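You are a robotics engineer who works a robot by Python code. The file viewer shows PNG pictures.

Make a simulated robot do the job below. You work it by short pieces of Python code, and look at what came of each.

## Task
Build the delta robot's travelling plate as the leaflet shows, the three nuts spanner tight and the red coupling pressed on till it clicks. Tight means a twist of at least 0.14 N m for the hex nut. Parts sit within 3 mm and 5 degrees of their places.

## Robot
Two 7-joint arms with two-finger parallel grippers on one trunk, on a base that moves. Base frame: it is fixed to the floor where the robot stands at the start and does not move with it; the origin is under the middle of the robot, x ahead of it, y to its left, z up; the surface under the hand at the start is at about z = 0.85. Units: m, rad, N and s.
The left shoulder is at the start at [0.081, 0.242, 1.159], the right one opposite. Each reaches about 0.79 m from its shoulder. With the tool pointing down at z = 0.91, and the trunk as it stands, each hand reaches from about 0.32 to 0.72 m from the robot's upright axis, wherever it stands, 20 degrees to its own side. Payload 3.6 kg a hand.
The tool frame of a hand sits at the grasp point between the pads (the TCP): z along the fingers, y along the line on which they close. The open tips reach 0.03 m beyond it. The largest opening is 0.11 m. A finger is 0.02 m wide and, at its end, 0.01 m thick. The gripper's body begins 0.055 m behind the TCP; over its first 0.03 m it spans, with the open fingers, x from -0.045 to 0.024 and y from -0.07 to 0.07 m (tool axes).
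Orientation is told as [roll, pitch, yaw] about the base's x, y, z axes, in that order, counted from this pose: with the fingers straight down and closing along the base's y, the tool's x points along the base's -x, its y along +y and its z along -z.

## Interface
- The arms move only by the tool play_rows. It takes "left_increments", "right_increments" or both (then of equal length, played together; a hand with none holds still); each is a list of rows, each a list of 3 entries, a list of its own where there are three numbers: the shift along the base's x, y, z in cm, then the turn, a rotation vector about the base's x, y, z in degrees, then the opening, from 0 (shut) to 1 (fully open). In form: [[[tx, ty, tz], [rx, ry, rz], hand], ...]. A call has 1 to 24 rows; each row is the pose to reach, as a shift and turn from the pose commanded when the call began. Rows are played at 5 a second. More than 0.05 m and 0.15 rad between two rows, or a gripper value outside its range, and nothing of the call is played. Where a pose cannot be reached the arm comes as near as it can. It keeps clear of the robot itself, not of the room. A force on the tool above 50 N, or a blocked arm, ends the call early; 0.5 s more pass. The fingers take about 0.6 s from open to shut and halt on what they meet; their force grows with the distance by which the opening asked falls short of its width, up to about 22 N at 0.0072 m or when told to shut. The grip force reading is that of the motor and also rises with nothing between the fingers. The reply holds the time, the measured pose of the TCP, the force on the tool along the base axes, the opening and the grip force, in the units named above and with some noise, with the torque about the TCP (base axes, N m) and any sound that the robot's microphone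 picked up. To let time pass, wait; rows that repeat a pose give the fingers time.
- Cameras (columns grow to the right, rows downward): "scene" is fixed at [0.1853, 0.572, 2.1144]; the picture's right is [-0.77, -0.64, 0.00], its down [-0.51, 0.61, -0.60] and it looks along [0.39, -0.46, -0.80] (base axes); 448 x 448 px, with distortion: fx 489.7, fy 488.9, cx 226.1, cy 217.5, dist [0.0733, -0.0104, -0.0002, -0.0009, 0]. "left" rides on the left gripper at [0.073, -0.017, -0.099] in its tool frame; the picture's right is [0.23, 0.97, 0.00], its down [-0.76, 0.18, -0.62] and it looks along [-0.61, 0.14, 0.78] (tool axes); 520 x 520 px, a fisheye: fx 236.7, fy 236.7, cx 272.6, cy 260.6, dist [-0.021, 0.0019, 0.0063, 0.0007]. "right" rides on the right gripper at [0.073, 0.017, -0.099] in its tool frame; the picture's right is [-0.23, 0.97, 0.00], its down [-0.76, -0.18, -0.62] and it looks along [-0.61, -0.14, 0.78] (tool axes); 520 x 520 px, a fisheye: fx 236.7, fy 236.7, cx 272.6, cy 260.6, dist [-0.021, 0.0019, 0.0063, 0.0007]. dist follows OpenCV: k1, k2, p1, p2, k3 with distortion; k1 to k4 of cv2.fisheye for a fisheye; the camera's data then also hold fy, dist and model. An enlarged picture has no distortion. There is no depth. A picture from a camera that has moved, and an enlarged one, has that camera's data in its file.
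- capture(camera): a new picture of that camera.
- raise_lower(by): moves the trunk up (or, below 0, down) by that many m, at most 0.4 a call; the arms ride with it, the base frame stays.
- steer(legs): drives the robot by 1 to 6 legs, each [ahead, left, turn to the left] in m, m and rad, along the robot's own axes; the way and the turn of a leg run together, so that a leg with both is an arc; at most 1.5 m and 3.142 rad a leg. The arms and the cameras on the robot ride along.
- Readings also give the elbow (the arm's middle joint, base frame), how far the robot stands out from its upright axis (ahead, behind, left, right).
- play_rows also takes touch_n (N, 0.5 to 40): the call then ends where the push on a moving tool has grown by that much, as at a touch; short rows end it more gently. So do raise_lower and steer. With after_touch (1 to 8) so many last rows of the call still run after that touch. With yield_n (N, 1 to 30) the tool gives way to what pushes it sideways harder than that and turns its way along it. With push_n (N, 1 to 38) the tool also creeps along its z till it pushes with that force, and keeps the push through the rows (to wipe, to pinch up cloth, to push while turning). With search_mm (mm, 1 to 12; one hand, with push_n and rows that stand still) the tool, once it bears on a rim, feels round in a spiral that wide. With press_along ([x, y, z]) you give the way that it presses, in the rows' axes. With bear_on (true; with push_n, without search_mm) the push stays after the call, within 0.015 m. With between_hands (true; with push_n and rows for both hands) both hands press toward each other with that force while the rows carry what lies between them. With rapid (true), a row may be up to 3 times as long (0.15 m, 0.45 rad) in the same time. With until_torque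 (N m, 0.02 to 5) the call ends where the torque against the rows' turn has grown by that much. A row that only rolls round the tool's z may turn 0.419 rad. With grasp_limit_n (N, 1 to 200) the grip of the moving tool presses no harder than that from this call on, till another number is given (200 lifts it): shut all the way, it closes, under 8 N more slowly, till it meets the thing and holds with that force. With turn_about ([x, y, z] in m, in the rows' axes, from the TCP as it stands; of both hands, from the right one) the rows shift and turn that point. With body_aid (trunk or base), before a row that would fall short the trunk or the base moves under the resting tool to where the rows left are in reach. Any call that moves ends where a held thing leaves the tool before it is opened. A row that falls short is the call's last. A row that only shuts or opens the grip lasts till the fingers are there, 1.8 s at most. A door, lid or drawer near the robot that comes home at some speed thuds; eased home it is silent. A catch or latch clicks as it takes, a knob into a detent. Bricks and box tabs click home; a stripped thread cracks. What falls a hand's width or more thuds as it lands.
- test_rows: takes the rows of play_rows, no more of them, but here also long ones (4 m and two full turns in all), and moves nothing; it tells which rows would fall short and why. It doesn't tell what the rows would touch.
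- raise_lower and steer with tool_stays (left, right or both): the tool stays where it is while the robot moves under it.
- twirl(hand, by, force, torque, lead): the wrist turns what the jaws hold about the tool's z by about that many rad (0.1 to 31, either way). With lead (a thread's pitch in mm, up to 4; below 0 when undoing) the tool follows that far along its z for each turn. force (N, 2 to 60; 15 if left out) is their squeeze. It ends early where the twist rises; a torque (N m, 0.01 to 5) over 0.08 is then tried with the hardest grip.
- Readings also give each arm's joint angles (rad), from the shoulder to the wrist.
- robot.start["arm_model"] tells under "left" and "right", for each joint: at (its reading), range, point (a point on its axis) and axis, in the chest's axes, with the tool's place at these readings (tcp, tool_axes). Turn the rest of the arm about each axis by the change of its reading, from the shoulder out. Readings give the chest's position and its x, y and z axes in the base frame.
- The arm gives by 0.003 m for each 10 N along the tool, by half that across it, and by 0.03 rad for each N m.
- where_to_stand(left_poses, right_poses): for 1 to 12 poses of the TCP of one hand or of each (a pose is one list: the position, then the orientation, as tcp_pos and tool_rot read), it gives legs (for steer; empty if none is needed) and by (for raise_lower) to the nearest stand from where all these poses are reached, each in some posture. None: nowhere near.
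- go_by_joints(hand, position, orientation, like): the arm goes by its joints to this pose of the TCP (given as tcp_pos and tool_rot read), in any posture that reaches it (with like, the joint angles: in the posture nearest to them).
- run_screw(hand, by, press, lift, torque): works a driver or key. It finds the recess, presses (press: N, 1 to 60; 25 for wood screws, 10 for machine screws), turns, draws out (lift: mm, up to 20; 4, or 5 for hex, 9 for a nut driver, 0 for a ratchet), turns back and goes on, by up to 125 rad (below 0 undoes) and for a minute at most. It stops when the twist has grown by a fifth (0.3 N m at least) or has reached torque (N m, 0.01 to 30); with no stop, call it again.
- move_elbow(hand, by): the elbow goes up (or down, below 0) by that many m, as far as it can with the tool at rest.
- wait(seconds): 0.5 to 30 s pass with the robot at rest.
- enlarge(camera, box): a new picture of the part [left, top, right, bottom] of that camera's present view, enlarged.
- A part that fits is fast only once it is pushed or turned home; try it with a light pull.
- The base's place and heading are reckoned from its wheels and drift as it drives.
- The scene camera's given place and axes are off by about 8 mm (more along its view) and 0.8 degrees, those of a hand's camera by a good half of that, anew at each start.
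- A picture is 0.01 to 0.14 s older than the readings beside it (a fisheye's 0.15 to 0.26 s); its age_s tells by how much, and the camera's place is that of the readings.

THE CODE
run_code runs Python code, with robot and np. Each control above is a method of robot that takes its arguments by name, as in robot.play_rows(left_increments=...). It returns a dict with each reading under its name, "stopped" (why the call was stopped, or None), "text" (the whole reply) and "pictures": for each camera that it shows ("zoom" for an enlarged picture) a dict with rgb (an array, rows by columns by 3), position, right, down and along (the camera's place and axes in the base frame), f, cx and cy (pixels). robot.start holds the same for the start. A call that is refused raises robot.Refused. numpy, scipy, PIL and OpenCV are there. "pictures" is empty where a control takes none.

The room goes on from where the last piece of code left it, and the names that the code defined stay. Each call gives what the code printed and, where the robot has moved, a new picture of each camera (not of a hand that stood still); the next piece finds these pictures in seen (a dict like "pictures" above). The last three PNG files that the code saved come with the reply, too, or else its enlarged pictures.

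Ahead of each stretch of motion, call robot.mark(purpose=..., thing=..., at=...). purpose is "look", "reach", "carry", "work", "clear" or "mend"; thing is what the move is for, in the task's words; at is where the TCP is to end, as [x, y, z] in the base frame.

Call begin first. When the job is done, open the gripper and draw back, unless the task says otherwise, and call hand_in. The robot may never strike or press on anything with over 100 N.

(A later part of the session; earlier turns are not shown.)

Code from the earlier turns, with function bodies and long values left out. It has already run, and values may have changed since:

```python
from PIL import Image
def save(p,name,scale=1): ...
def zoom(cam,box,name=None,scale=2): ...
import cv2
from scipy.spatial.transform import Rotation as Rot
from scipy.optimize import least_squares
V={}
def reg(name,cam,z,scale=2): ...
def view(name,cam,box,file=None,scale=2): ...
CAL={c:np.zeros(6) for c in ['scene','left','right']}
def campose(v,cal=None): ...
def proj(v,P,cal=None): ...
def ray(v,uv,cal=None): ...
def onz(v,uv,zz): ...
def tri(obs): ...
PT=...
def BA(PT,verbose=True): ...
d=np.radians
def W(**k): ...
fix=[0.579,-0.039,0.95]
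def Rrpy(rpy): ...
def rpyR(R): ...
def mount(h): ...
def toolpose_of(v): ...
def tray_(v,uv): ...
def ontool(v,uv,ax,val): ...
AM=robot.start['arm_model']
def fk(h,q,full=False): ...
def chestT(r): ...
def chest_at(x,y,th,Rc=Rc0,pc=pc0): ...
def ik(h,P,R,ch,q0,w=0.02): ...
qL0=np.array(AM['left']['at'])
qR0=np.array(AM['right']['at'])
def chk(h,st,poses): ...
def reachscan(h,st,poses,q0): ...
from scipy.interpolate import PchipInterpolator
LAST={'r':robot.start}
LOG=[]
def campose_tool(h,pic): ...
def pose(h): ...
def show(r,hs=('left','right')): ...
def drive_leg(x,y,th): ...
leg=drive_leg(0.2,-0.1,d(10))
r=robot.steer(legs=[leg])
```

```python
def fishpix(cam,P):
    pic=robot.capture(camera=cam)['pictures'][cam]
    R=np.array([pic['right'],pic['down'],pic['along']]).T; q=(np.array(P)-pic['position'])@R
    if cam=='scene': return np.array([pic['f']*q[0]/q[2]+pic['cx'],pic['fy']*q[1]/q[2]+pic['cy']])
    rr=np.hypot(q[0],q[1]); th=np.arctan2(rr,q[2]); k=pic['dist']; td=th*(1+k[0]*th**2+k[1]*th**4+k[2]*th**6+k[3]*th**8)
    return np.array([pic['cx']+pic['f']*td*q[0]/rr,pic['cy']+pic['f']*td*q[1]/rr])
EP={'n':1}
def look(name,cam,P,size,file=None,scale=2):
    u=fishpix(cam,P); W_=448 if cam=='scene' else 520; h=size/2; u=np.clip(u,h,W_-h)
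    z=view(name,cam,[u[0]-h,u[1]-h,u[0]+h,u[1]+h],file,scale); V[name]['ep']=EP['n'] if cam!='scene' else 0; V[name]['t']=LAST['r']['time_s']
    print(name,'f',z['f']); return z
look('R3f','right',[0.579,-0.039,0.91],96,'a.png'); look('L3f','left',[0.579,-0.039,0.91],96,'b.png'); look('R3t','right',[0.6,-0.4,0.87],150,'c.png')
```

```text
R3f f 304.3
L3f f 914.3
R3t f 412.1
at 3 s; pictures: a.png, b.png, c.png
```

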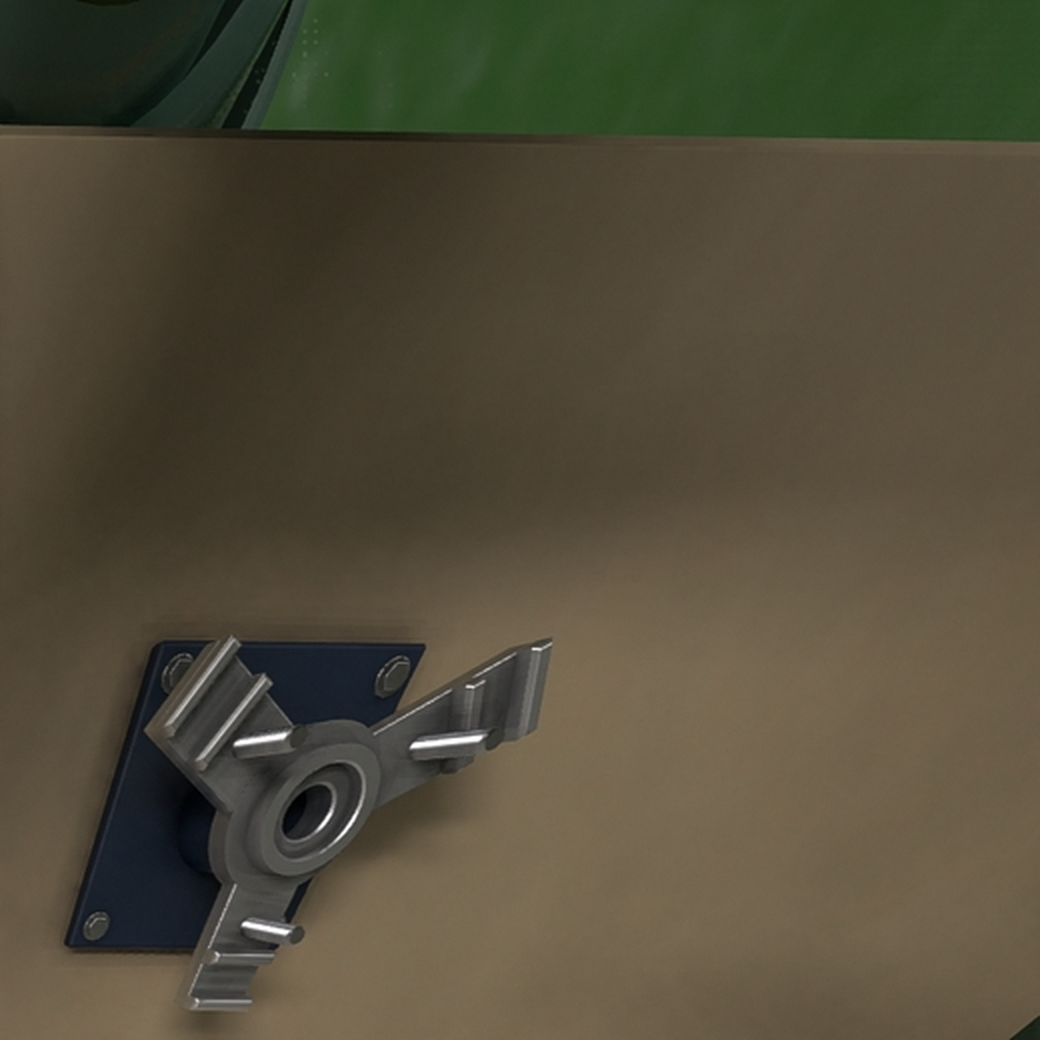

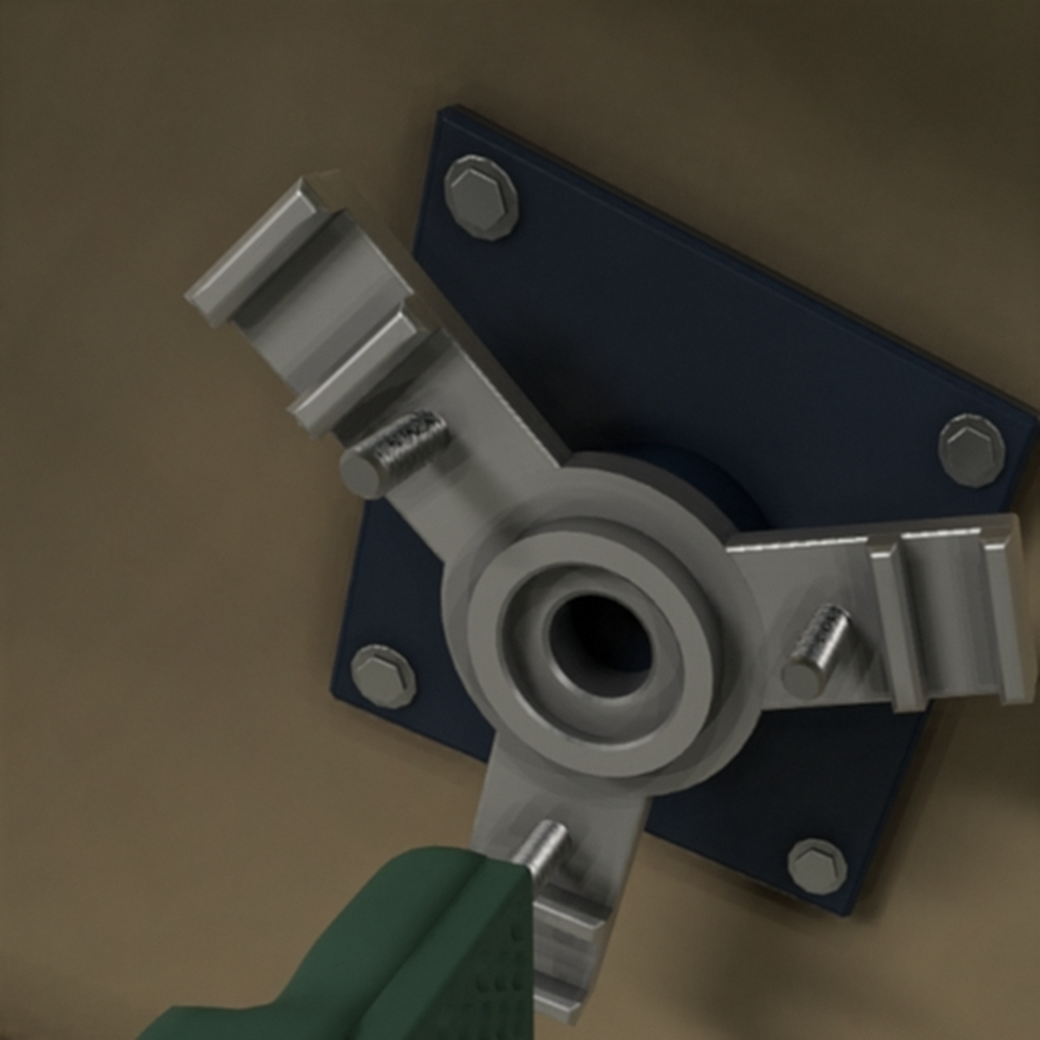

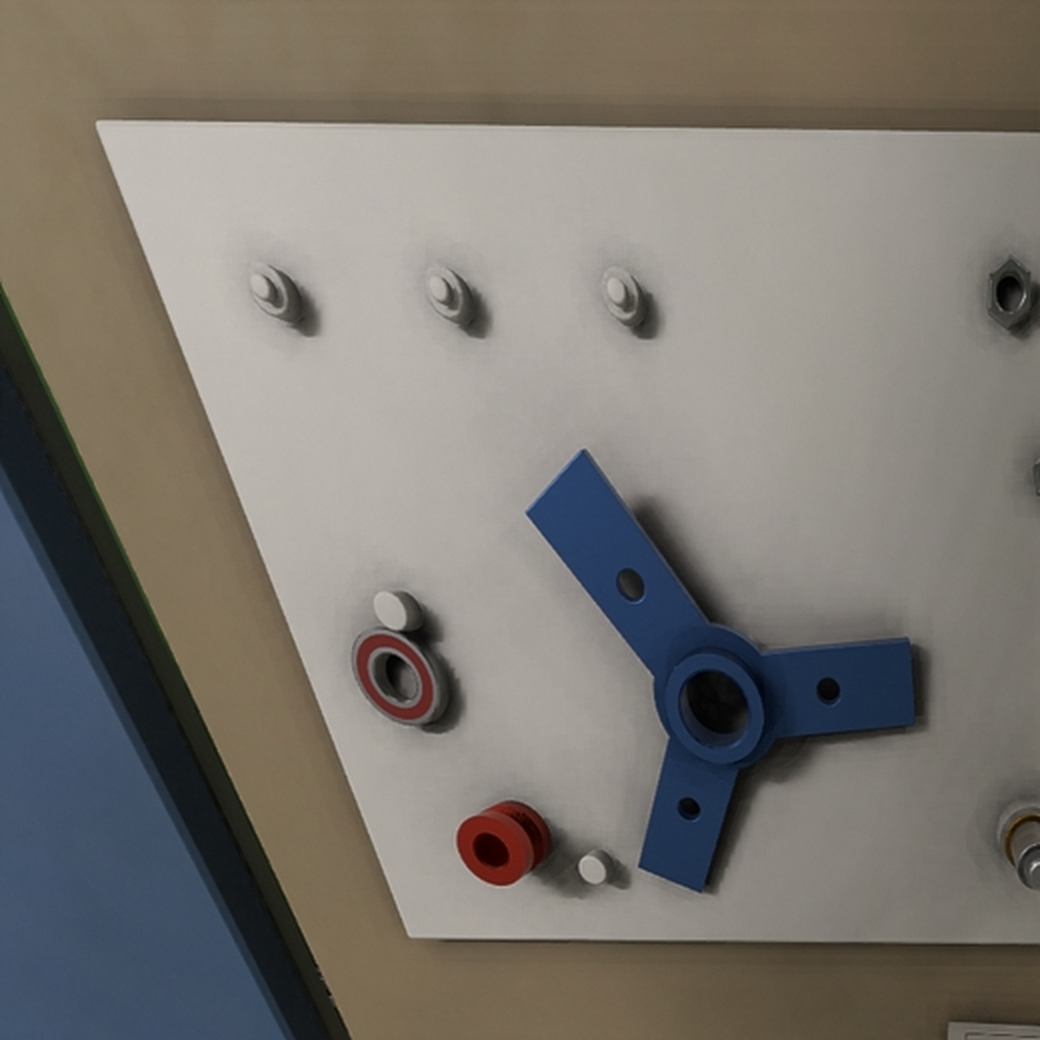

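```python
look('R3g','right',[0.579,-0.039,0.92],60,'a.png'); look('R3n','right',[0.585,-0.245,0.88],118,'b.png'); look('R3a','right',[0.847,-0.4345,0.858],70,'c.png')
```

```text
R3g f 703.1
R3n f 561.0
R3a f 1589.2
at 3 s; pictures: a.png, b.png, c.png
```

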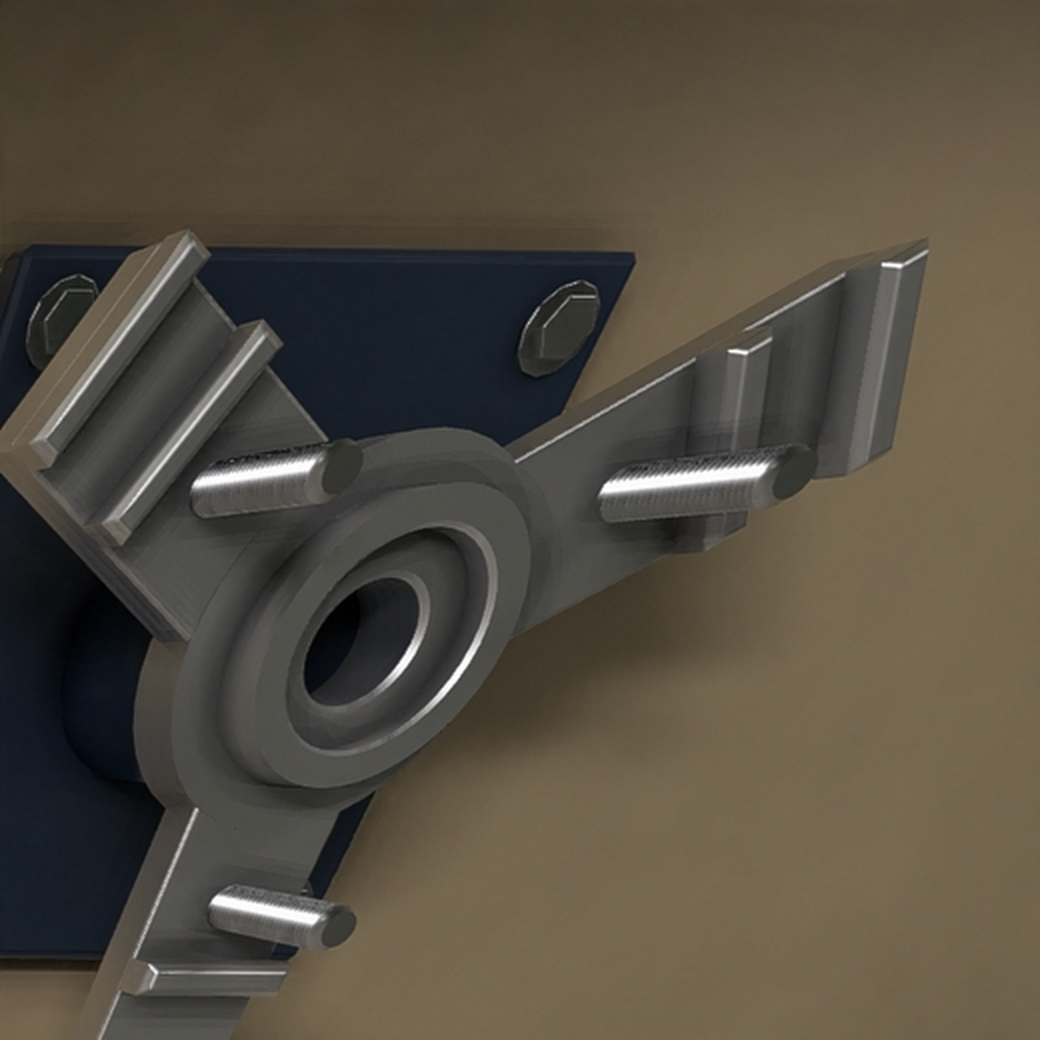

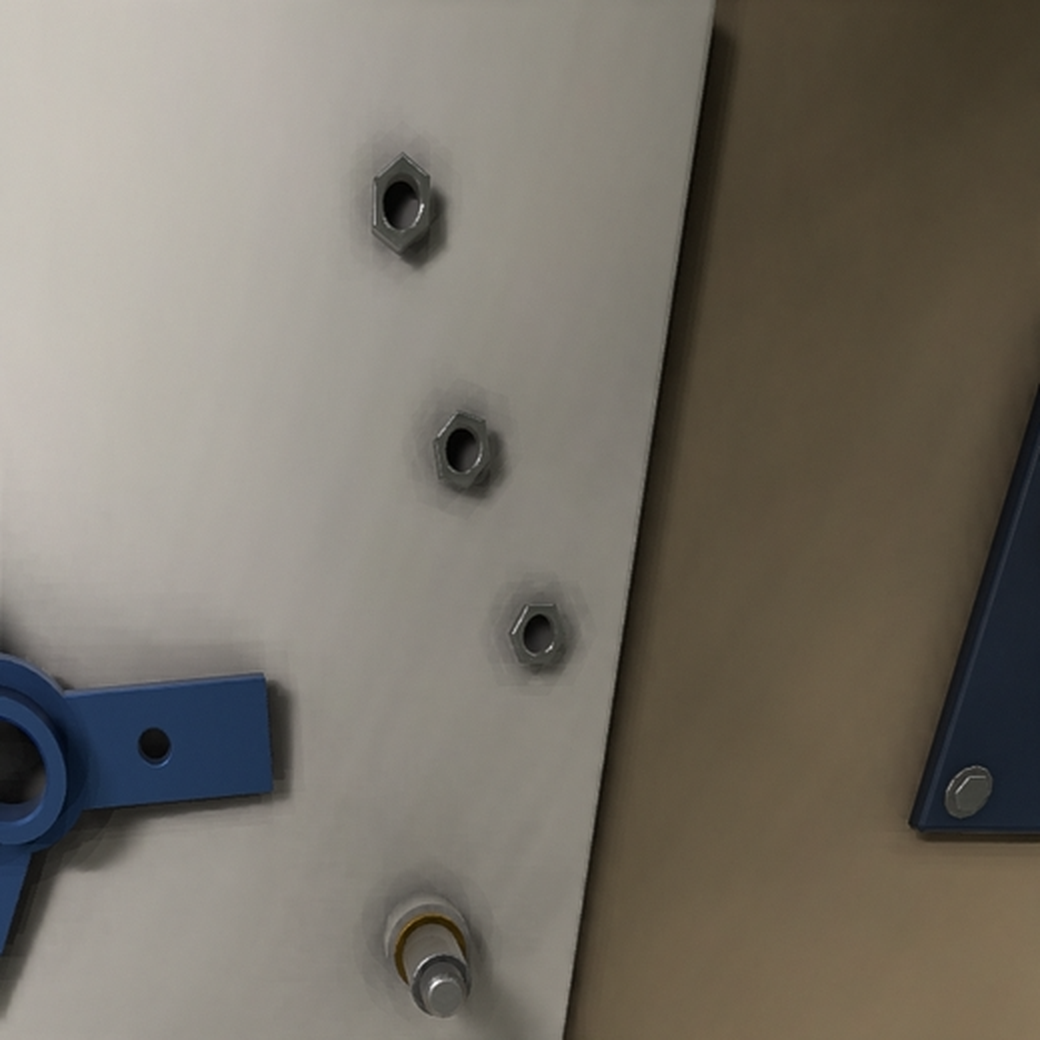

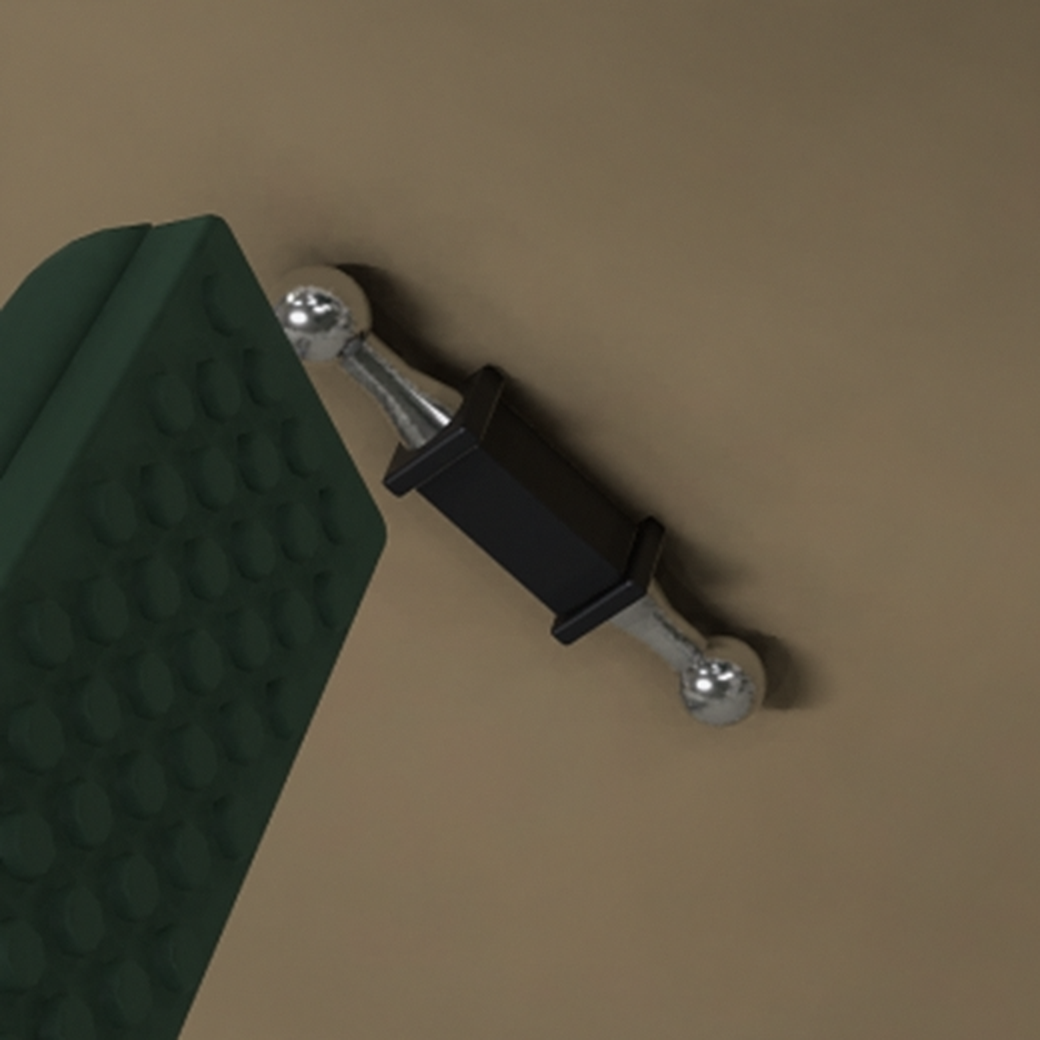

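```python
for v in V:
    V[v].setdefault('ep',0); V[v].setdefault('t',0.0)
EPO={0:np.zeros(3),1:np.zeros(3)}; EPC={0:np.zeros(3),1:np.array([0.2,-0.1,0])}; PN={}
def vkey(v): return (V[v]['cam'],V[v]['t'] if V[v]['cam']!='scene' else 0.0)
def ep2w(ep,R,p,epo=None):
    e=(EPO if epo is None else epo)[ep]; c,s=np.cos(e[2]),np.sin(e[2]); Rz=np.array([[c,-s,0],[s,c,0],[0,0,1.]])
    return Rz@R, Rz@(p-EPC[ep])+EPC[ep]+np.array([e[0],e[1],0])
def w2c(P,ep=None):
    ep=EP['n'] if ep is None else ep; e=EPO[ep]; Rz=Rot.from_euler('z',e[2]).as_matrix()
    return Rz.T@(np.array(P)-EPC[ep]-np.array([e[0],e[1],0]))+EPC[ep]
def rv(w): return cv2.Rodrigues(np.asarray(w,float))[0]
def campose(v,cal=None):
    cal,epo,pn=(CAL,EPO,PN) if cal is None else cal
    d_=V[v]; e=cal[d_['cam']]
    R=d_['R']@rv(e[3:]); p=d_['p']+d_['R']@e[:3]
    k=vkey(v)
    if k in pn: R=rv(pn[k][3:])@R; p=p+pn[k][:3]
    return ep2w(d_['ep'],R,p,epo)
def projRp(v,P,R,p):
    d_=V[v]; z=d_['z']; q=(np.atleast_2d(P)-p)@R
    return (np.stack([z['f']*q[:,0]/q[:,2]+z['cx'],z['f']*q[:,1]/q[:,2]+z['cy']],1)+0.5)*d_['s']-0.5
def proj(v,P,cal=None): return projRp(v,P,*campose(v,cal))
SAMEZ=[['Ta','Tb','Tc','Td'],['n1','n2','n3'],['b1','b2','b3','b4'],['s1','s2','s3']]
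TOOLOBS=[]; PSIG=[0.0007,0.0007]
def BA(PT,verbose=True,only=None):
    global PN
    names=[n for n in PT if len(PT[n])>1]; X0=np.array([tri(PT[n]) for n in names]); cams=['scene','left','right']
    vs=sorted({v for n in names for v,_ in PT[n]}); keys=sorted({vkey(v) for v in vs if V[v]['cam']!='scene'}); eps=sorted({V[v]['ep'] for v in vs}-{0})
    byv={v:(np.array([i for i,n in enumerate(names) for vv,_ in PT[n] if vv==v]),np.array([uv for n in names for vv,uv in PT[n] if vv==v],float)) for v in vs}
    sig={'scene':np.array([.005,.005,.009,.008,.008,.008]),'left':np.array([.003]*3+[.005]*3),'right':np.array([.003]*3+[.005]*3)}
    a=18; b=a+3*len(eps); c=b+6*len(keys)
    def unpack(x):
        cal={cc:x[6*i:6*i+6] for i,cc in enumerate(cams)}; epo=dict(EPO); epo.update({e:x[a+3*i:a+3*i+3] for i,e in enumerate(eps)}); pn={k:x[b+6*i:b+6*i+6] for i,k in enumerate(keys)}
        return (cal,epo,pn),x[c:].reshape(-1,3)
    def res(x):
        cal,X=unpack(x); r=[]
        for v in vs: r.append(((proj(v,X[byv[v][0]],cal)-byv[v][1])/max(1.2,V[v]['z']['f']/900 if V[v]['cam']!='scene' else 0)).ravel())
        for cc in cams: r.append(cal[0][cc]/sig[cc])
        for e in eps: r.append(cal[1][e]/0.02)
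        for k in keys: r.append(cal[2][k]/np.repeat(PSIG,3))
        for g in SAMEZ:
            zz=np.array([X[names.index(n),2] for n in g if n in names])
            if len(zz)>1: r.append((zz-zz.mean())/0.0002)
        for f in TOOLOBS: r.append(f(cal))
        return np.concatenate(r)
    x0=np.concatenate([CAL[cc] for cc in cams]+[EPO[e] for e in eps]+[PN.get(k,np.zeros(6)) for k in keys]+[X0.ravel()])
    s=least_squares(res,x0,x_scale=0.001,loss='soft_l1',f_scale=1.5,max_nfev=30)
    (cal,epo,pn),X=unpack(s.x); CAL.update(cal); EPO.update(epo); PN.update(pn); X=dict(zip(names,X))
    sd=np.sqrt(np.diag(np.linalg.inv(s.jac.T@s.jac)))
    if verbose:
        for i,cc in enumerate(cams): print(cc,np.round(CAL[cc][:3]*1000,1),np.round(np.degrees(CAL[cc][3:]),2),'sd',np.round(sd[6*i:6*i+3]*1000,1),np.round(np.degrees(sd[6*i+3:6*i+6]),2))
        for e in eps: print('epoch',e,np.round(EPO[e][:2]*1000,1),np.round(np.degrees(EPO[e][2]),2))
        for k in keys: print(k,np.round(PN[k][:3]*1000,1),np.round(np.degrees(PN[k][3:]),2))
        for n in names:
            if only is None or n in only: print(n,np.round(X[n],4),[(v,np.round(proj(v,X[n])[0]-uv).astype(int).tolist()) for v,uv in PT[n] if np.abs(proj(v,X[n])[0]-uv).max()>1.5])
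    return X
def add(v,**k):
    for n,uv in k.items(): PT.setdefault(n,[]); PT[n]=[o for o in PT[n] if o[0]!=v]+[(v,uv)]
add('Sf',b1=(412,261),s1=(317,229),s2=(609,284)); add('Sa',A3a=(165,402))
add('L3f',b2=(477,199),b3=(969,454),b4=(815,868),b1=(380,677),s2=(360,477),s3=(802,679),bore=(589,656))
add('R3g',b3=(567,325),s1=(339,927),s2=(342,469),s3=(793,472))
add('R3f',b1=(98,926),b3=(395,676))
add('R3t',Td=(96,122),Ta=(409,937),h1=(688,808),h2=(630,585),h3=(828,690),hubtop=(714,709),coup=(490,850),bear=(393,676),n3=(1009,292))
add('R3n',n3=(401,202),n2=(462,449),n1=(538,634),shaft=(446,997),h3=(154,746),b1=(971,792))
add('R3a',A3b=(322,314),A3a=(721,681))
X=BA(PT)
```

```text
scene [-3.5 -2.   6.1] [-0.09 -0.49  0.76] sd [4.  3.6 7.9] [0.14 0.16 0.2 ]
left [ 0.8 -2.2 -3. ] [0.04 0.02 0.29] sd [2.3 2.3 2.5] [0.15 0.17 0.19]
right [0.3 0.9 1.6] [-0.04  0.17 -0.25] sd [2.6 2.4 2.6] [0.13 0.17 0.19]
epoch 1 [-2.2 -1.7] 0.35
('left', 0.0) [ 0.2 -0.2 -0.1] [-0.   -0.01 -0.01]
('left', 3.2) [-0.4  0.2  0.1] [0.   0.01 0.  ]
('right', 0.0) [-0.3  0.2 -0.4] [0.   0.   0.01]
('right', 3.2) [ 0.4 -0.2  0.4] [-0.   -0.   -0.01]
Ta [ 0.6897 -0.5456  0.8554] []
Tb [ 0.7092 -0.2065  0.8554] []
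Tc [ 0.4704 -0.1927  0.8554] [('L1', [-2, 1])]
Td [ 0.4518 -0.5314  0.8555] []
n1 [ 0.5809 -0.2235  0.8622] [('R0', [-1, 2]), ('L1', [0, 2])]
n2 [ 0.5423 -0.2459  0.8622] []
n3 [ 0.4995 -0.2617  0.8622] [('St', [1, 2]), ('R0', [0, 2])]
h1 [ 0.6391 -0.3955  0.8696] [('L1', [1, -2])]
h2 [ 0.5656 -0.3967  0.8785] []
h3 [ 0.6012 -0.3319  0.8678] []
hubtop [ 0.6036 -0.3741  0.8815] []
shaft [ 0.6577 -0.2527  0.9259] []
coup [ 0.6472 -0.4758  0.887 ] []
bear [ 0.5884 -0.4995  0.867 ] []
b2 [ 0.5275 -0.0842  0.8575] []
b3 [0.533  0.014  0.8576] []
b4 [0.6307 0.0082 0.8575] []
s3 [0.5595 0.0006 0.9375] []
bore [ 0.5794 -0.0384  0.9148] [('Sf', [0, 2])]
ring [0.8677 0.3074 0.854 ] [('R2', [0, 2])]
A1a [1.0089 0.2975 0.8551] []
A1b [0.9291 0.3242 0.8548] []
A3b [ 0.8115 -0.457   0.8573] [('L1', [-2, -2])]
b1 [ 0.6253 -0.0897  0.8575] []
s1 [ 0.622  -0.04    0.9375] []
s2 [ 0.5556 -0.0736  0.9375] []
A3a [ 0.8841 -0.4119  0.8553] []
at 3 s; pictures: none, as the robot has not moved
```

```python
def toolpt(h,pl):
    Rt,pt=pose(h); return pt+Rt@np.array(pl)
def two(a,b,name):
    save(np.concatenate([V[a]['z']['rgb'],V[b]['z']['rgb']],1),name,2)
for h,c in [('right','R'),('left','L')]:
    look(c+'fa',h,toolpt(h,[0,-0.055,0.018]),70); look(c+'fb',h,toolpt(h,[0,0.055,0.018]),70); two(c+'fa',c+'fb',c+'.png')
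```

```text
Rfa f 1493.4
Rfb f 1373.4
Lfa f 1379.5
Lfb f 1491.0
at 3 s; pictures: none, as the robot has not moved
```

```python
two('Rfa','Rfb','a.png'); two('Lfa','Lfb','b.png')
import os; print(os.listdir('.'))
```

```text
['now.json', '.link', 'L.png', '.new', 'a.png', 'R.png', '.mark', 'c.png', '.shown', 'printed.txt', 'pics', 'b.png']
at 3 s; pictures: none, as the robot has not moved
```

View /workdir/runs/start0/R.png

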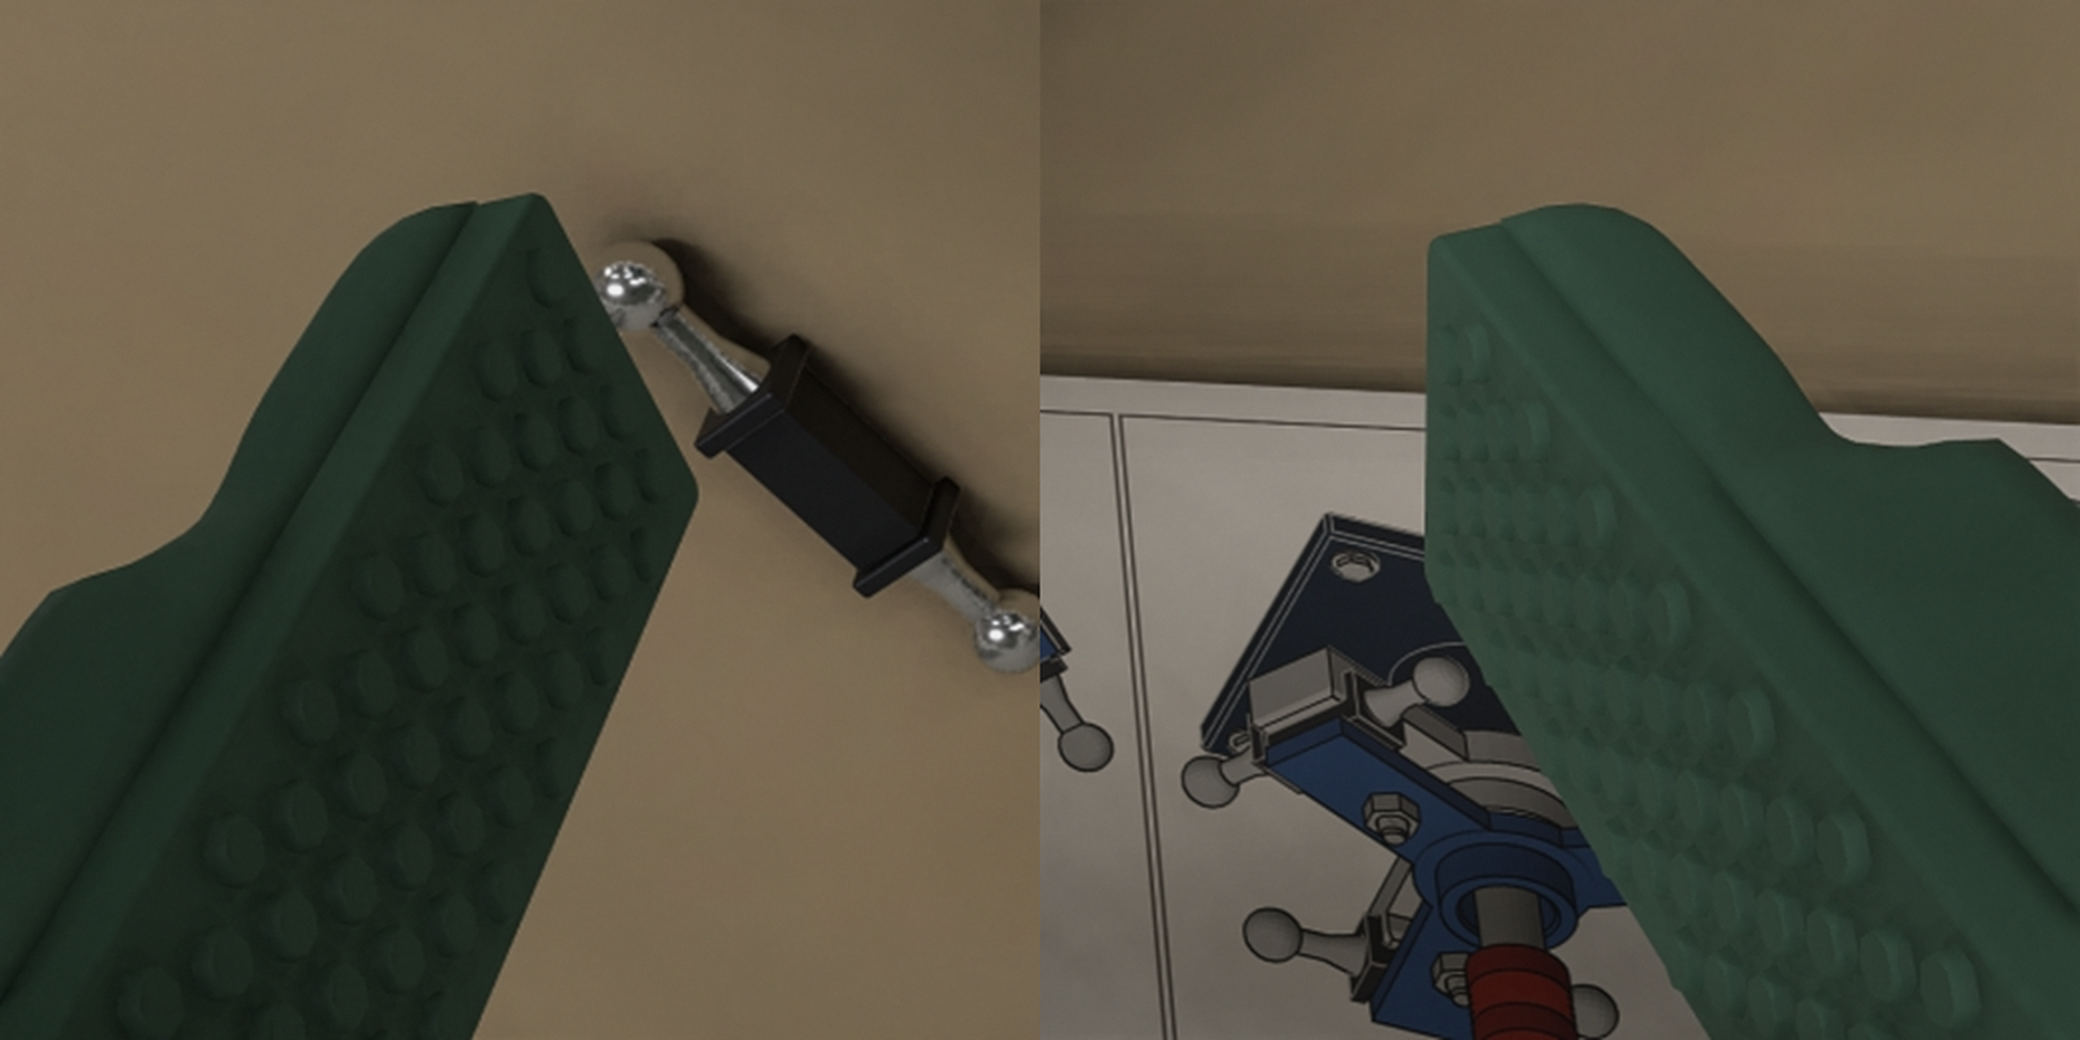

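View /workdir/runs/start0/L.png

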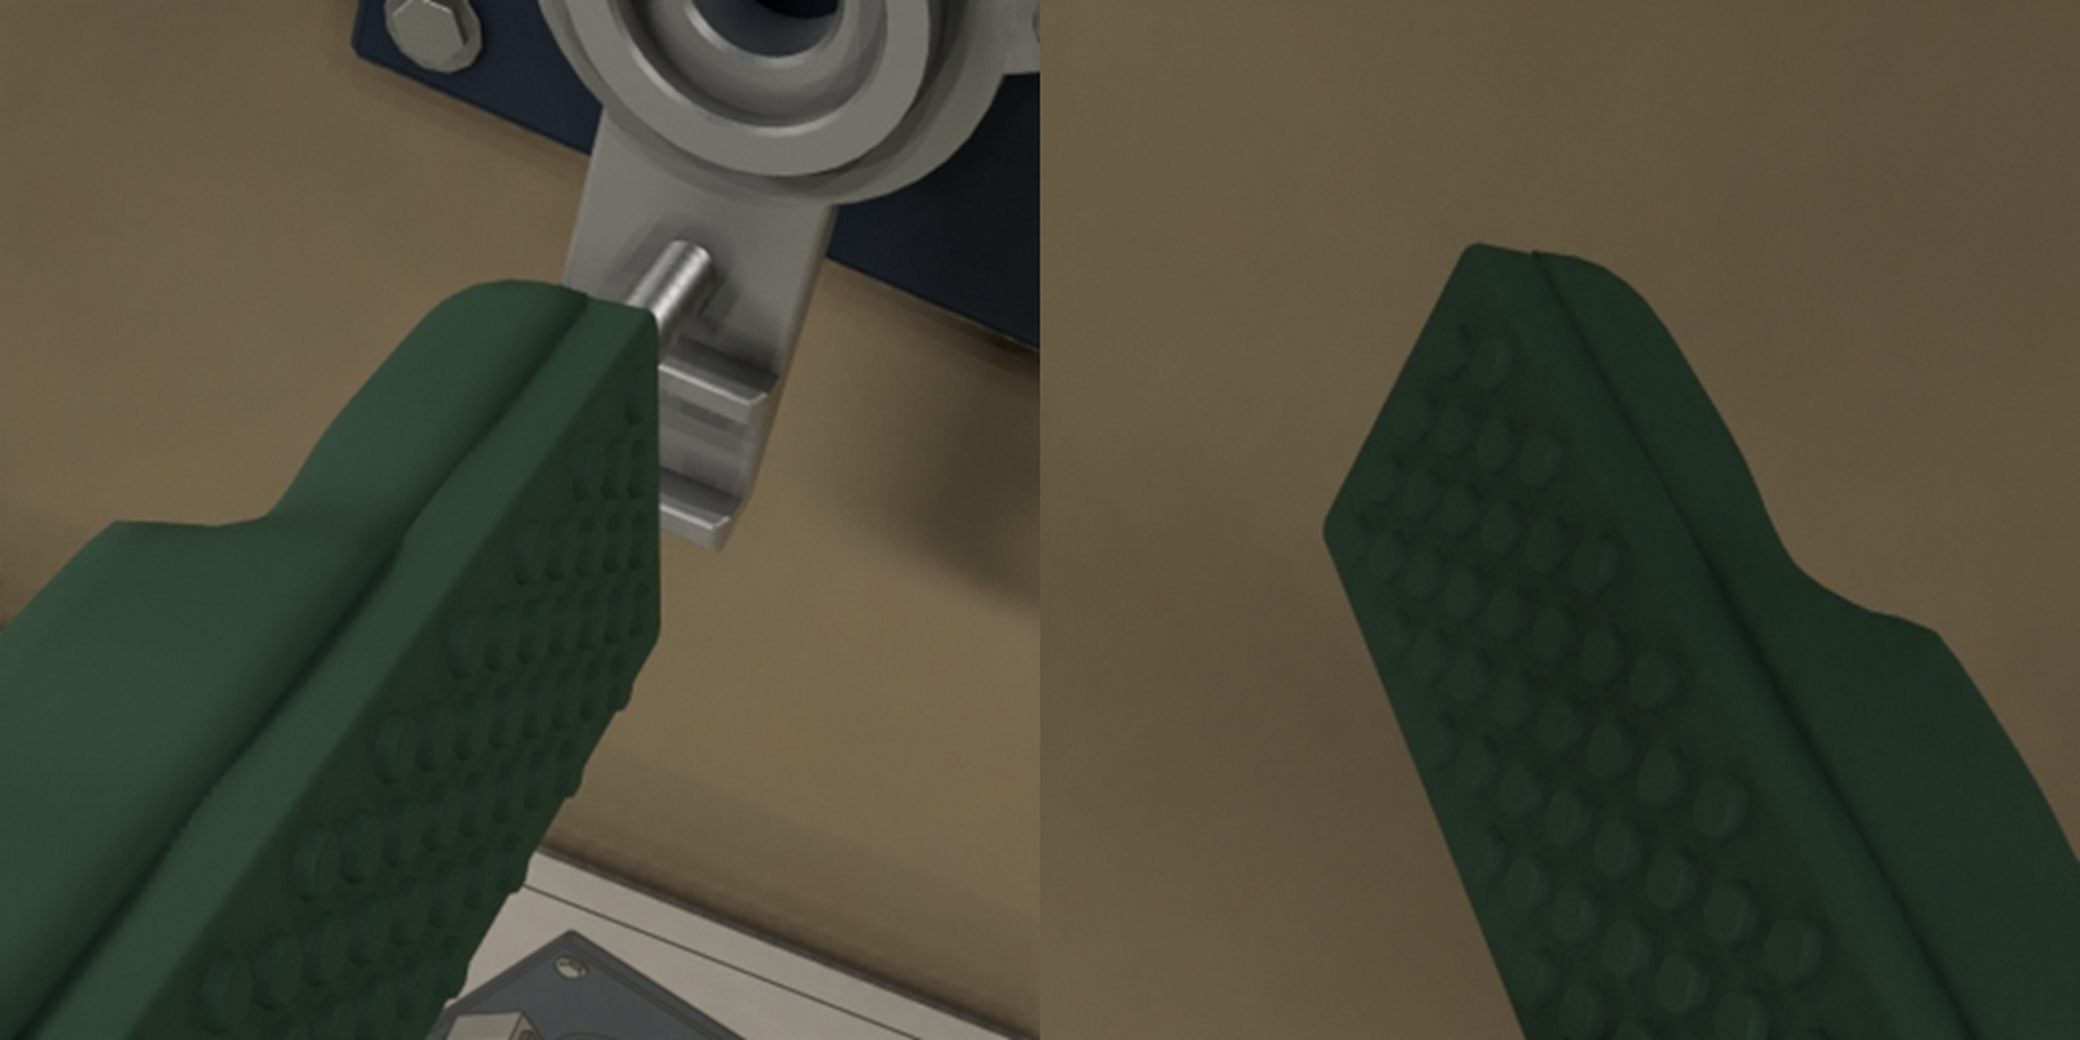

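```python
FO=[('Rfa',1,-1,(541,191)),('Rfa',-1,-1,(701,495)),('Rfb',1,1,(389,239)),('Rfb',-1,1,(385,577)),('Lfa',1,-1,(657,313)),('Lfa',-1,-1,(662,635)),('Lfb',1,1,(430,240)),('Lfb',-1,1,(280,531))]
def camintool(h,cal=None):
    e=(CAL if cal is None else cal)[h]; Rm,pm=mount(h); return Rm@rv(e[3:]),pm+Rm@e[:3]
FG=np.array([0.0097,0.0555,0.03])
def fres(cal,g=None):
    g=FG if g is None else g; r=[]
    for v,sx,sy,uv in FO: r.append((projRp(v,[sx*g[0],sy*g[1],g[2]],*camintool(V[v]['cam'],cal[0]))[0]-uv)/3)
    return np.concatenate(r)
def ff(x):
    cal={'left':x[:6],'right':x[6:12]}
    return np.r_[fres((cal,),x[12:]),x[:3]/.003,x[6:9]/.003,(x[3:6]-CAL['left'][3:])/.003,(x[9:12]-CAL['right'][3:])/.003,(x[12:]-[.01,.0555,.03])/[.0007,.0004,.0004]]
s=least_squares(ff,np.r_[CAL['left'],CAL['right'],FG],x_scale=.001); print(s.x*1000,np.round(s.fun,1)); FG=s.x[12:]
TOOLOBS[:]=[fres]
X=BA(PT)
```

```text
[ 1.1414 -0.1305 -5.7809  0.4317 -0.399   7.3667 -0.6046  1.7376 -0.6246 -0.6584  2.9585 -2.7062  9.6169 55.1934 30.1069] [ 0.   0.4 -0.1 -0.7 -0.  -0.3  0.1  0.6  0.4 -0.7 -0.4  0.4 -0.1  0.6  0.1 -0.3  0.4 -0.  -1.9 -0.2  0.6 -0.2 -0.1 -0.2  0.8  0.  -0.   0.6 -0.5 -0.8  0.3]
scene [-4.5 -4.8  2.1] [-0.12 -0.44  0.89] sd [3.  3.1 3.5] [0.13 0.13 0.09]
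left [ 1.1 -0.1 -5.8] [0.04 0.   0.44] sd [0.3 0.4 0.2] [0.13 0.1  0.07]
right [-0.6  1.7 -0.6] [-0.04  0.16 -0.12] sd [0.4 0.3 0.2] [0.12 0.12 0.07]
epoch 1 [-1.8 -1.9] 0.34
('left', 0.0) [ 0.1 -0.3 -0.3] [-0.   -0.01 -0.  ]
('left', 3.2) [-0.5  0.1 -0. ] [0.   0.01 0.  ]
('right', 0.0) [-0.2  0.3 -0.3] [ 0.   -0.    0.01]
('right', 3.2) [ 0.5 -0.1  0.6] [-0.   -0.   -0.01]
Ta [ 0.6889 -0.547   0.8571] []
Tb [ 0.7093 -0.2074  0.8571] []
Tc [ 0.47   -0.193   0.8571] []
Td [ 0.4506 -0.5322  0.8571] []
n1 [ 0.5806 -0.2241  0.864 ] [('R0', [-1, 2]), ('L1', [0, 2])]
n2 [ 0.5419 -0.2465  0.864 ] []
n3 [ 0.499  -0.2623  0.864 ] [('St', [1, 2]), ('R0', [0, 2])]
h1 [ 0.6386 -0.3966  0.8713] [('L1', [1, -2])]
h2 [ 0.5649 -0.3977  0.8802] []
h3 [ 0.6007 -0.3328  0.8695] []
hubtop [ 0.6031 -0.3751  0.8832] []
shaft [ 0.6575 -0.2537  0.9278] []
coup [ 0.6464 -0.4771  0.8886] []
bear [ 0.5875 -0.5007  0.8686] []
b2 [ 0.5274 -0.0845  0.8595] []
b3 [0.5332 0.014  0.8596] []
b4 [0.6311 0.0079 0.8595] []
s3 [0.5598 0.0004 0.9397] [('L0', [1, -2])]
bore [ 0.5796 -0.0387  0.9169] [('Sf', [0, 2])]
ring [0.8691 0.3072 0.8565] [('R2', [0, 2])]
A1a [1.0105 0.297  0.8576] []
A1b [0.9306 0.3239 0.8573] []
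A3b [ 0.8111 -0.4586  0.8589] [('L1', [-3, -2])]
b1 [ 0.6254 -0.0902  0.8595] []
s1 [ 0.6222 -0.0404  0.9396] []
s2 [ 0.5557 -0.074   0.9397] []
A3a [ 0.884  -0.4136  0.8569] []
at 3 s; pictures: none, as the robot has not moved
```

```python
from PIL import ImageDraw
FC=(X['s1']+X['s2']+X['s3'])/3; FA=np.mean([np.arctan2(*(X[s]-FC)[1::-1])-a for s,a in [('s1',0),('s3',d(120)),('s2',-d(120))]])
print(FC,np.degrees(FA),[np.linalg.norm(X[s]-FC) for s in ['s1','s2','s3']])
def onvert(v,uv,P):
    p,dd=ray(v,uv); t=((P[:2]-p[:2])@dd[:2])/(dd[:2]@dd[:2]); return p+t*dd
print('stud base',onvert('R3g',(613,502),X['s3']),onvert('R3g',(209,496),X['s2']),onvert('Sf',(415,540),X['s3']))
def circ(c,r,n=72,R=np.eye(3),a0=0,a1=2*np.pi):
    t=np.linspace(a0,a1,n); return np.array(c)+(np.stack([r*np.cos(t),r*np.sin(t),0*t],1))@R.T
def overlay(v,curves,file=None,crop=None,k=1):
    im=Image.fromarray(V[v]['z']['rgb']); s=V[v]['s']; im=im.resize((im.width*s*k,im.height*s*k),Image.LANCZOS); dr=ImageDraw.Draw(im)
    for i,c in enumerate(curves):
        uv=(proj(v,c)+0.5)*k-0.5+0.5
        if len(uv)==1: dr.ellipse([*(uv[0]-2),*(uv[0]+2)],outline=(255,255,0))
        else: dr.line([tuple(u) for u in uv],fill=[(255,255,0),(0,255,255),(255,0,255),(0,255,0)][i%4],width=1)
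    if crop: im=im.crop([c*k for c in crop])
    if file: im.save(file)
    return im
def armpt(k,r,t,z,C=None,A=None):
    C=FC if C is None else C; A=FA if A is None else A
    a=A+d({1:0,3:120,2:240}[k]); return np.array([C[0]+r*np.cos(a)-t*np.sin(a),C[1]+r*np.sin(a)+t*np.cos(a),z])
def toarm(k,P):
    a=FA+d({1:0,3:120,2:240}[k]); q=P-FC; return np.array([q[0]*np.cos(a)+q[1]*np.sin(a),-q[0]*np.sin(a)+q[1]*np.cos(a),P[2]])
def onarmside(v,uv,k,t):
    p,dd=ray(v,uv); a=toarm(k,p); b=toarm(k,p+dd)-a; return a+b*(t-a[1])/b[1]
for uv in [(727,550),(867,541),(762,710),(893,705),(905,538),(980,531)]: print(uv,toarm(3,onz('L3f',uv,0.908)))
for uv in [(88,523),(104,520),(122,520),(132,534),(118,548),(110,546),(30,440),(45,435),(58,450),(47,468),(0,455)]: print(uv,onarmside('R3g',uv,2,0.014))
for n,uv in [('in',(497,640)),('in',(684,668)),('out',(468,635)),('out',(713,675))]: print(n,np.linalg.norm((onz('L3f',uv,0.9169)-FC)[:2]))
A3c=(X['A3a']+X['A3b'])/2; u=(X['A3a']-X['A3b']); u[2]=0; print(np.linalg.norm(u)); u/=np.linalg.norm(u); w=np.cross([0,0,1],u)
for zz,uvs in [(0.8665,[(383,483),(463,424),(477,436),(398,497),(551,631),(630,578),(645,592),(567,645)]),(0.865,[(420,490),(477,447),(557,613),(618,571)]),(0.85,[(489,366),(505,378),(650,517),(665,528)])]:
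    for uv in uvs: q=onz('R3a',uv,zz)-A3c; print(zz,uv,round(q@u,4),round(q@w,4))
```

```text
[ 0.5792 -0.038   0.9397] -3.168910419274407 [np.float64(0.04307690196380644), np.float64(0.04300543815724305), np.float64(0.04303402039360209)]
stud base [0.5613 0.0004 0.9068] [ 0.5567 -0.0739  0.9068] [ 0.5591 -0.0001  0.9074]
(727, 550) [0.0268 0.0144 0.908 ]
(867, 541) [0.0526 0.0141 0.908 ]
(762, 710) [ 0.0266 -0.0148  0.908 ]
(893, 705) [ 0.052  -0.0157  0.908 ]
(905, 538) [0.0596 0.0141 0.908 ]
(980, 531) [0.0735 0.0143 0.908 ]
(88, 523) [0.0578 0.014  0.9059]
(104, 520) [0.058  0.014  0.9112]
(122, 520) [0.0575 0.014  0.916 ]
(132, 534) [0.0538 0.014  0.9153]
(118, 548) [0.0507 0.014  0.9078]
(110, 546) [0.0514 0.014  0.9061]
(30, 440) [0.079  0.014  0.9112]
(45, 435) [0.0794 0.014  0.9163]
(58, 450) [0.0756 0.014  0.9161]
(47, 468) [0.0722 0.014  0.9088]
(0, 455) [0.0772 0.014  0.899 ]
in 0.017187368643459405
in 0.01660737122297851
out 0.022357127501933076
out 0.021893989690673625
0.0856713969572393
0.8665 (383, 483) -0.0191 -0.0093
0.8665 (463, 424) -0.02 0.0082
0.8665 (477, 436) -0.0172 0.0084
0.8665 (398, 497) -0.016 -0.0093
0.8665 (551, 631) 0.0156 -0.0084
0.8665 (630, 578) 0.015 0.0088
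0.8665 (645, 592) 0.0183 0.0088
0.8665 (567, 645) 0.019 -0.0083
0.865 (420, 490) -0.0145 -0.0067
0.865 (477, 447) -0.0153 0.0059
0.865 (557, 613) 0.0142 -0.0062
0.865 (618, 571) 0.0136 0.0072
0.85 (489, 366) -0.0194 0.0079
0.85 (505, 378) -0.0164 0.0083
0.85 (650, 517) 0.0153 0.0085
0.85 (665, 528) 0.0183 0.0089
at 3 s; pictures: none, as the robot has not moved
```

```python
GR={'left':1.0,'right':1.0}
def dense(h,wps,start=None):
    """wps: list of (pos, [roll,pitch,yaw] deg, opening or None); yaw is taken nearest to the previous one"""
    Rs,ps=pose(h) if start is None else start
    K=[np.r_[ps,np.degrees(rpyR(Rs)),GR[h]]]
    for P,o,g in wps:
        o=np.array(o,float); o[2]=K[-1][5]+(o[2]-K[-1][5]+180)%360-180
        K.append(np.r_[P,o,K[-1][6] if g is None else g])
    K=np.array(K)
    def cost(K): return np.maximum(np.maximum(np.linalg.norm(np.diff(K[:,:3],axis=0),axis=1)/0.04,np.linalg.norm(np.diff(K[:,3:6],axis=0),axis=1)/7.6),1e-6)
    s=np.r_[0,np.cumsum(np.sqrt(cost(K)))]; D=PchipInterpolator(s,K)(np.linspace(0,s[-1],400)); c=np.r_[0,np.cumsum(cost(D))]
    return Rs,ps,D,c
def mkrows(h,wps,n=None,start=None,slow=1.0,ease=(1.5,2.0)):
    Rs,ps,D,c=dense(h,wps,start); L=c[-1]
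    if n is None: n=max(3,int(np.ceil(L*slow+0.5*sum(ease))))
    t=np.linspace(0,n,1000); vv=np.minimum(1,np.minimum(t/max(ease[0],1e-3),(n-t)/max(ease[1],1e-3))); sc=np.cumsum(vv); sc=(sc-sc[0])/(sc[-1]-sc[0])*L
    rows=[]
    for i in range(1,n+1):
        k=np.array([np.interp(np.interp(i,t,sc),c,D[:,j]) for j in range(7)])
        rows.append([((k[:3]-ps)*100).tolist(),np.degrees(Rot.from_matrix(Rrpy(d(k[3:6]))@Rs.T).as_rotvec()).tolist(),float(np.clip(k[6],0,1))])
    return rows
def go(left=None,right=None,test=False,slow=1.0,ease=(1.5,2.0),**kw):
    hs={h:w for h,w in [('left',left),('right',right)] if w}
    n=max(len(mkrows(h,w,slow=slow,ease=ease)) for h,w in hs.items())
    a={h+'_increments':mkrows(h,w,n,ease=ease) for h,w in hs.items()}
    if test:
        if n>24: print('rows',n); a={h+'_increments':mkrows(h,w,24) for h,w in hs.items()}
        print(n,robot.test_rows(**a)['text']); return
    r=robot.play_rows(**a,**kw)
    for h in hs: GR[h]=a[h+'_increments'][-1][2]
    show(r,tuple(hs)); return r
def rel(h,steps,**kw):
    """steps: (shift in m, rotvec in deg, opening or None)"""
    rows=[]
    for s_,w_,g in steps:
        if g is not None: GR[h]=g
        rows.append([(np.array(s_,float)*100).tolist(),[float(x) for x in w_],float(GR[h])])
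    r=robot.play_rows(**{h+'_increments':rows},**kw); show(r,(h,)); return r
B=w2c(X['bear']); print(B)
wR=[([B[0],B[1],0.96],[0,0,-24],0.45),([B[0],B[1],0.925],[0,0,-24],0.45)]
wL=[([0.56,0.25,1.10],[0,0,-35],None)]
go(left=wL,right=wR,test=True)
for x in mkrows('right',wR): print(np.round(x[0],1),np.round(x[1],1),round(x[2],2))
```

```text
[ 0.587  -0.501   0.8686]
10 every row is in reach
[-0.3 -1.1 -0.8] [ 0.   0.  -1.7] 0.97
[-1.1 -4.  -2.9] [ 0.   0.  -6.4] 0.9
[-1.9 -7.1 -5.2] [  0.    0.  -11.5] 0.81
[ -2.8 -10.2  -7.5] [  0.    0.  -16.6] 0.73
[ -3.6 -13.3 -10. ] [  0.    0.  -21.6] 0.65
[ -4.4 -16.2 -12.5] [  0.    0.  -26.3] 0.57
[ -5.1 -19.  -15.4] [  0.    0.  -30.7] 0.5
[ -5.6 -20.8 -18.8] [  0.    0.  -33.7] 0.45
[ -5.6 -20.8 -21.8] [  0.    0.  -33.7] 0.45
[ -5.6 -20.8 -22.8] [  0.    0.  -33.7] 0.45
at 3 s; pictures: scene
```

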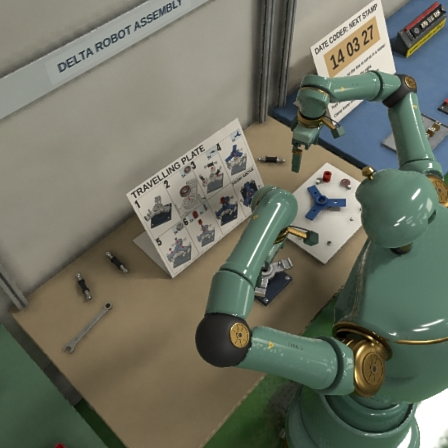

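```python
robot.mark(purpose='reach',thing='bearing',at=[B[0],B[1],0.892])
r=go(left=wL,right=wR)
for h in ['left','right']:
    Rt,pt=pose(h); print(h,pt,np.degrees(rpyR(Rt)))
look('R4b','right',X['bear'],90,'a.png'); look('L4f','left',[0.579,-0.039,0.91],80,'b.png'); look('R4c','right',X['coup'],90,'c.png')
```

```text
t 5.7 stopped: None
left [0.5602, 0.2488, 1.0998] [ -0.23   0.   -35.01] F [-0.1, 0.3, 0.3] T [0.03, -0.01, 0.01] gap 0.1101 0.1 q [2.114, 1.082, -1.567, 2.056, 2.677, -2.222, 1.018]
right [0.5854, -0.5012, 0.9241] [ -0.11   0.29 -23.84] F [0.2, 0.0, 0.0] T [0.02, -0.03, 0.03] gap 0.0499 0.1 q [1.986, 1.798, -1.934, 2.194, -2.257, 1.817, -2.717]
  > left joints allow a turn about the tool's z of: [4.363, -2.443]
  > right joints allow a turn about the tool's z of: [6.109, -0.349]
left [0.5588 0.2498 1.0987] [ -0.0945  -0.0452 -35.229 ]
right [ 0.5853 -0.5014  0.9247] [ -0.0611   0.2407 -23.8126]
R4b f 1262.9
L4f f 905.5
R4c f 1181.9
at 6 s; pictures: scene, right, left, a.png, b.png, c.png
```

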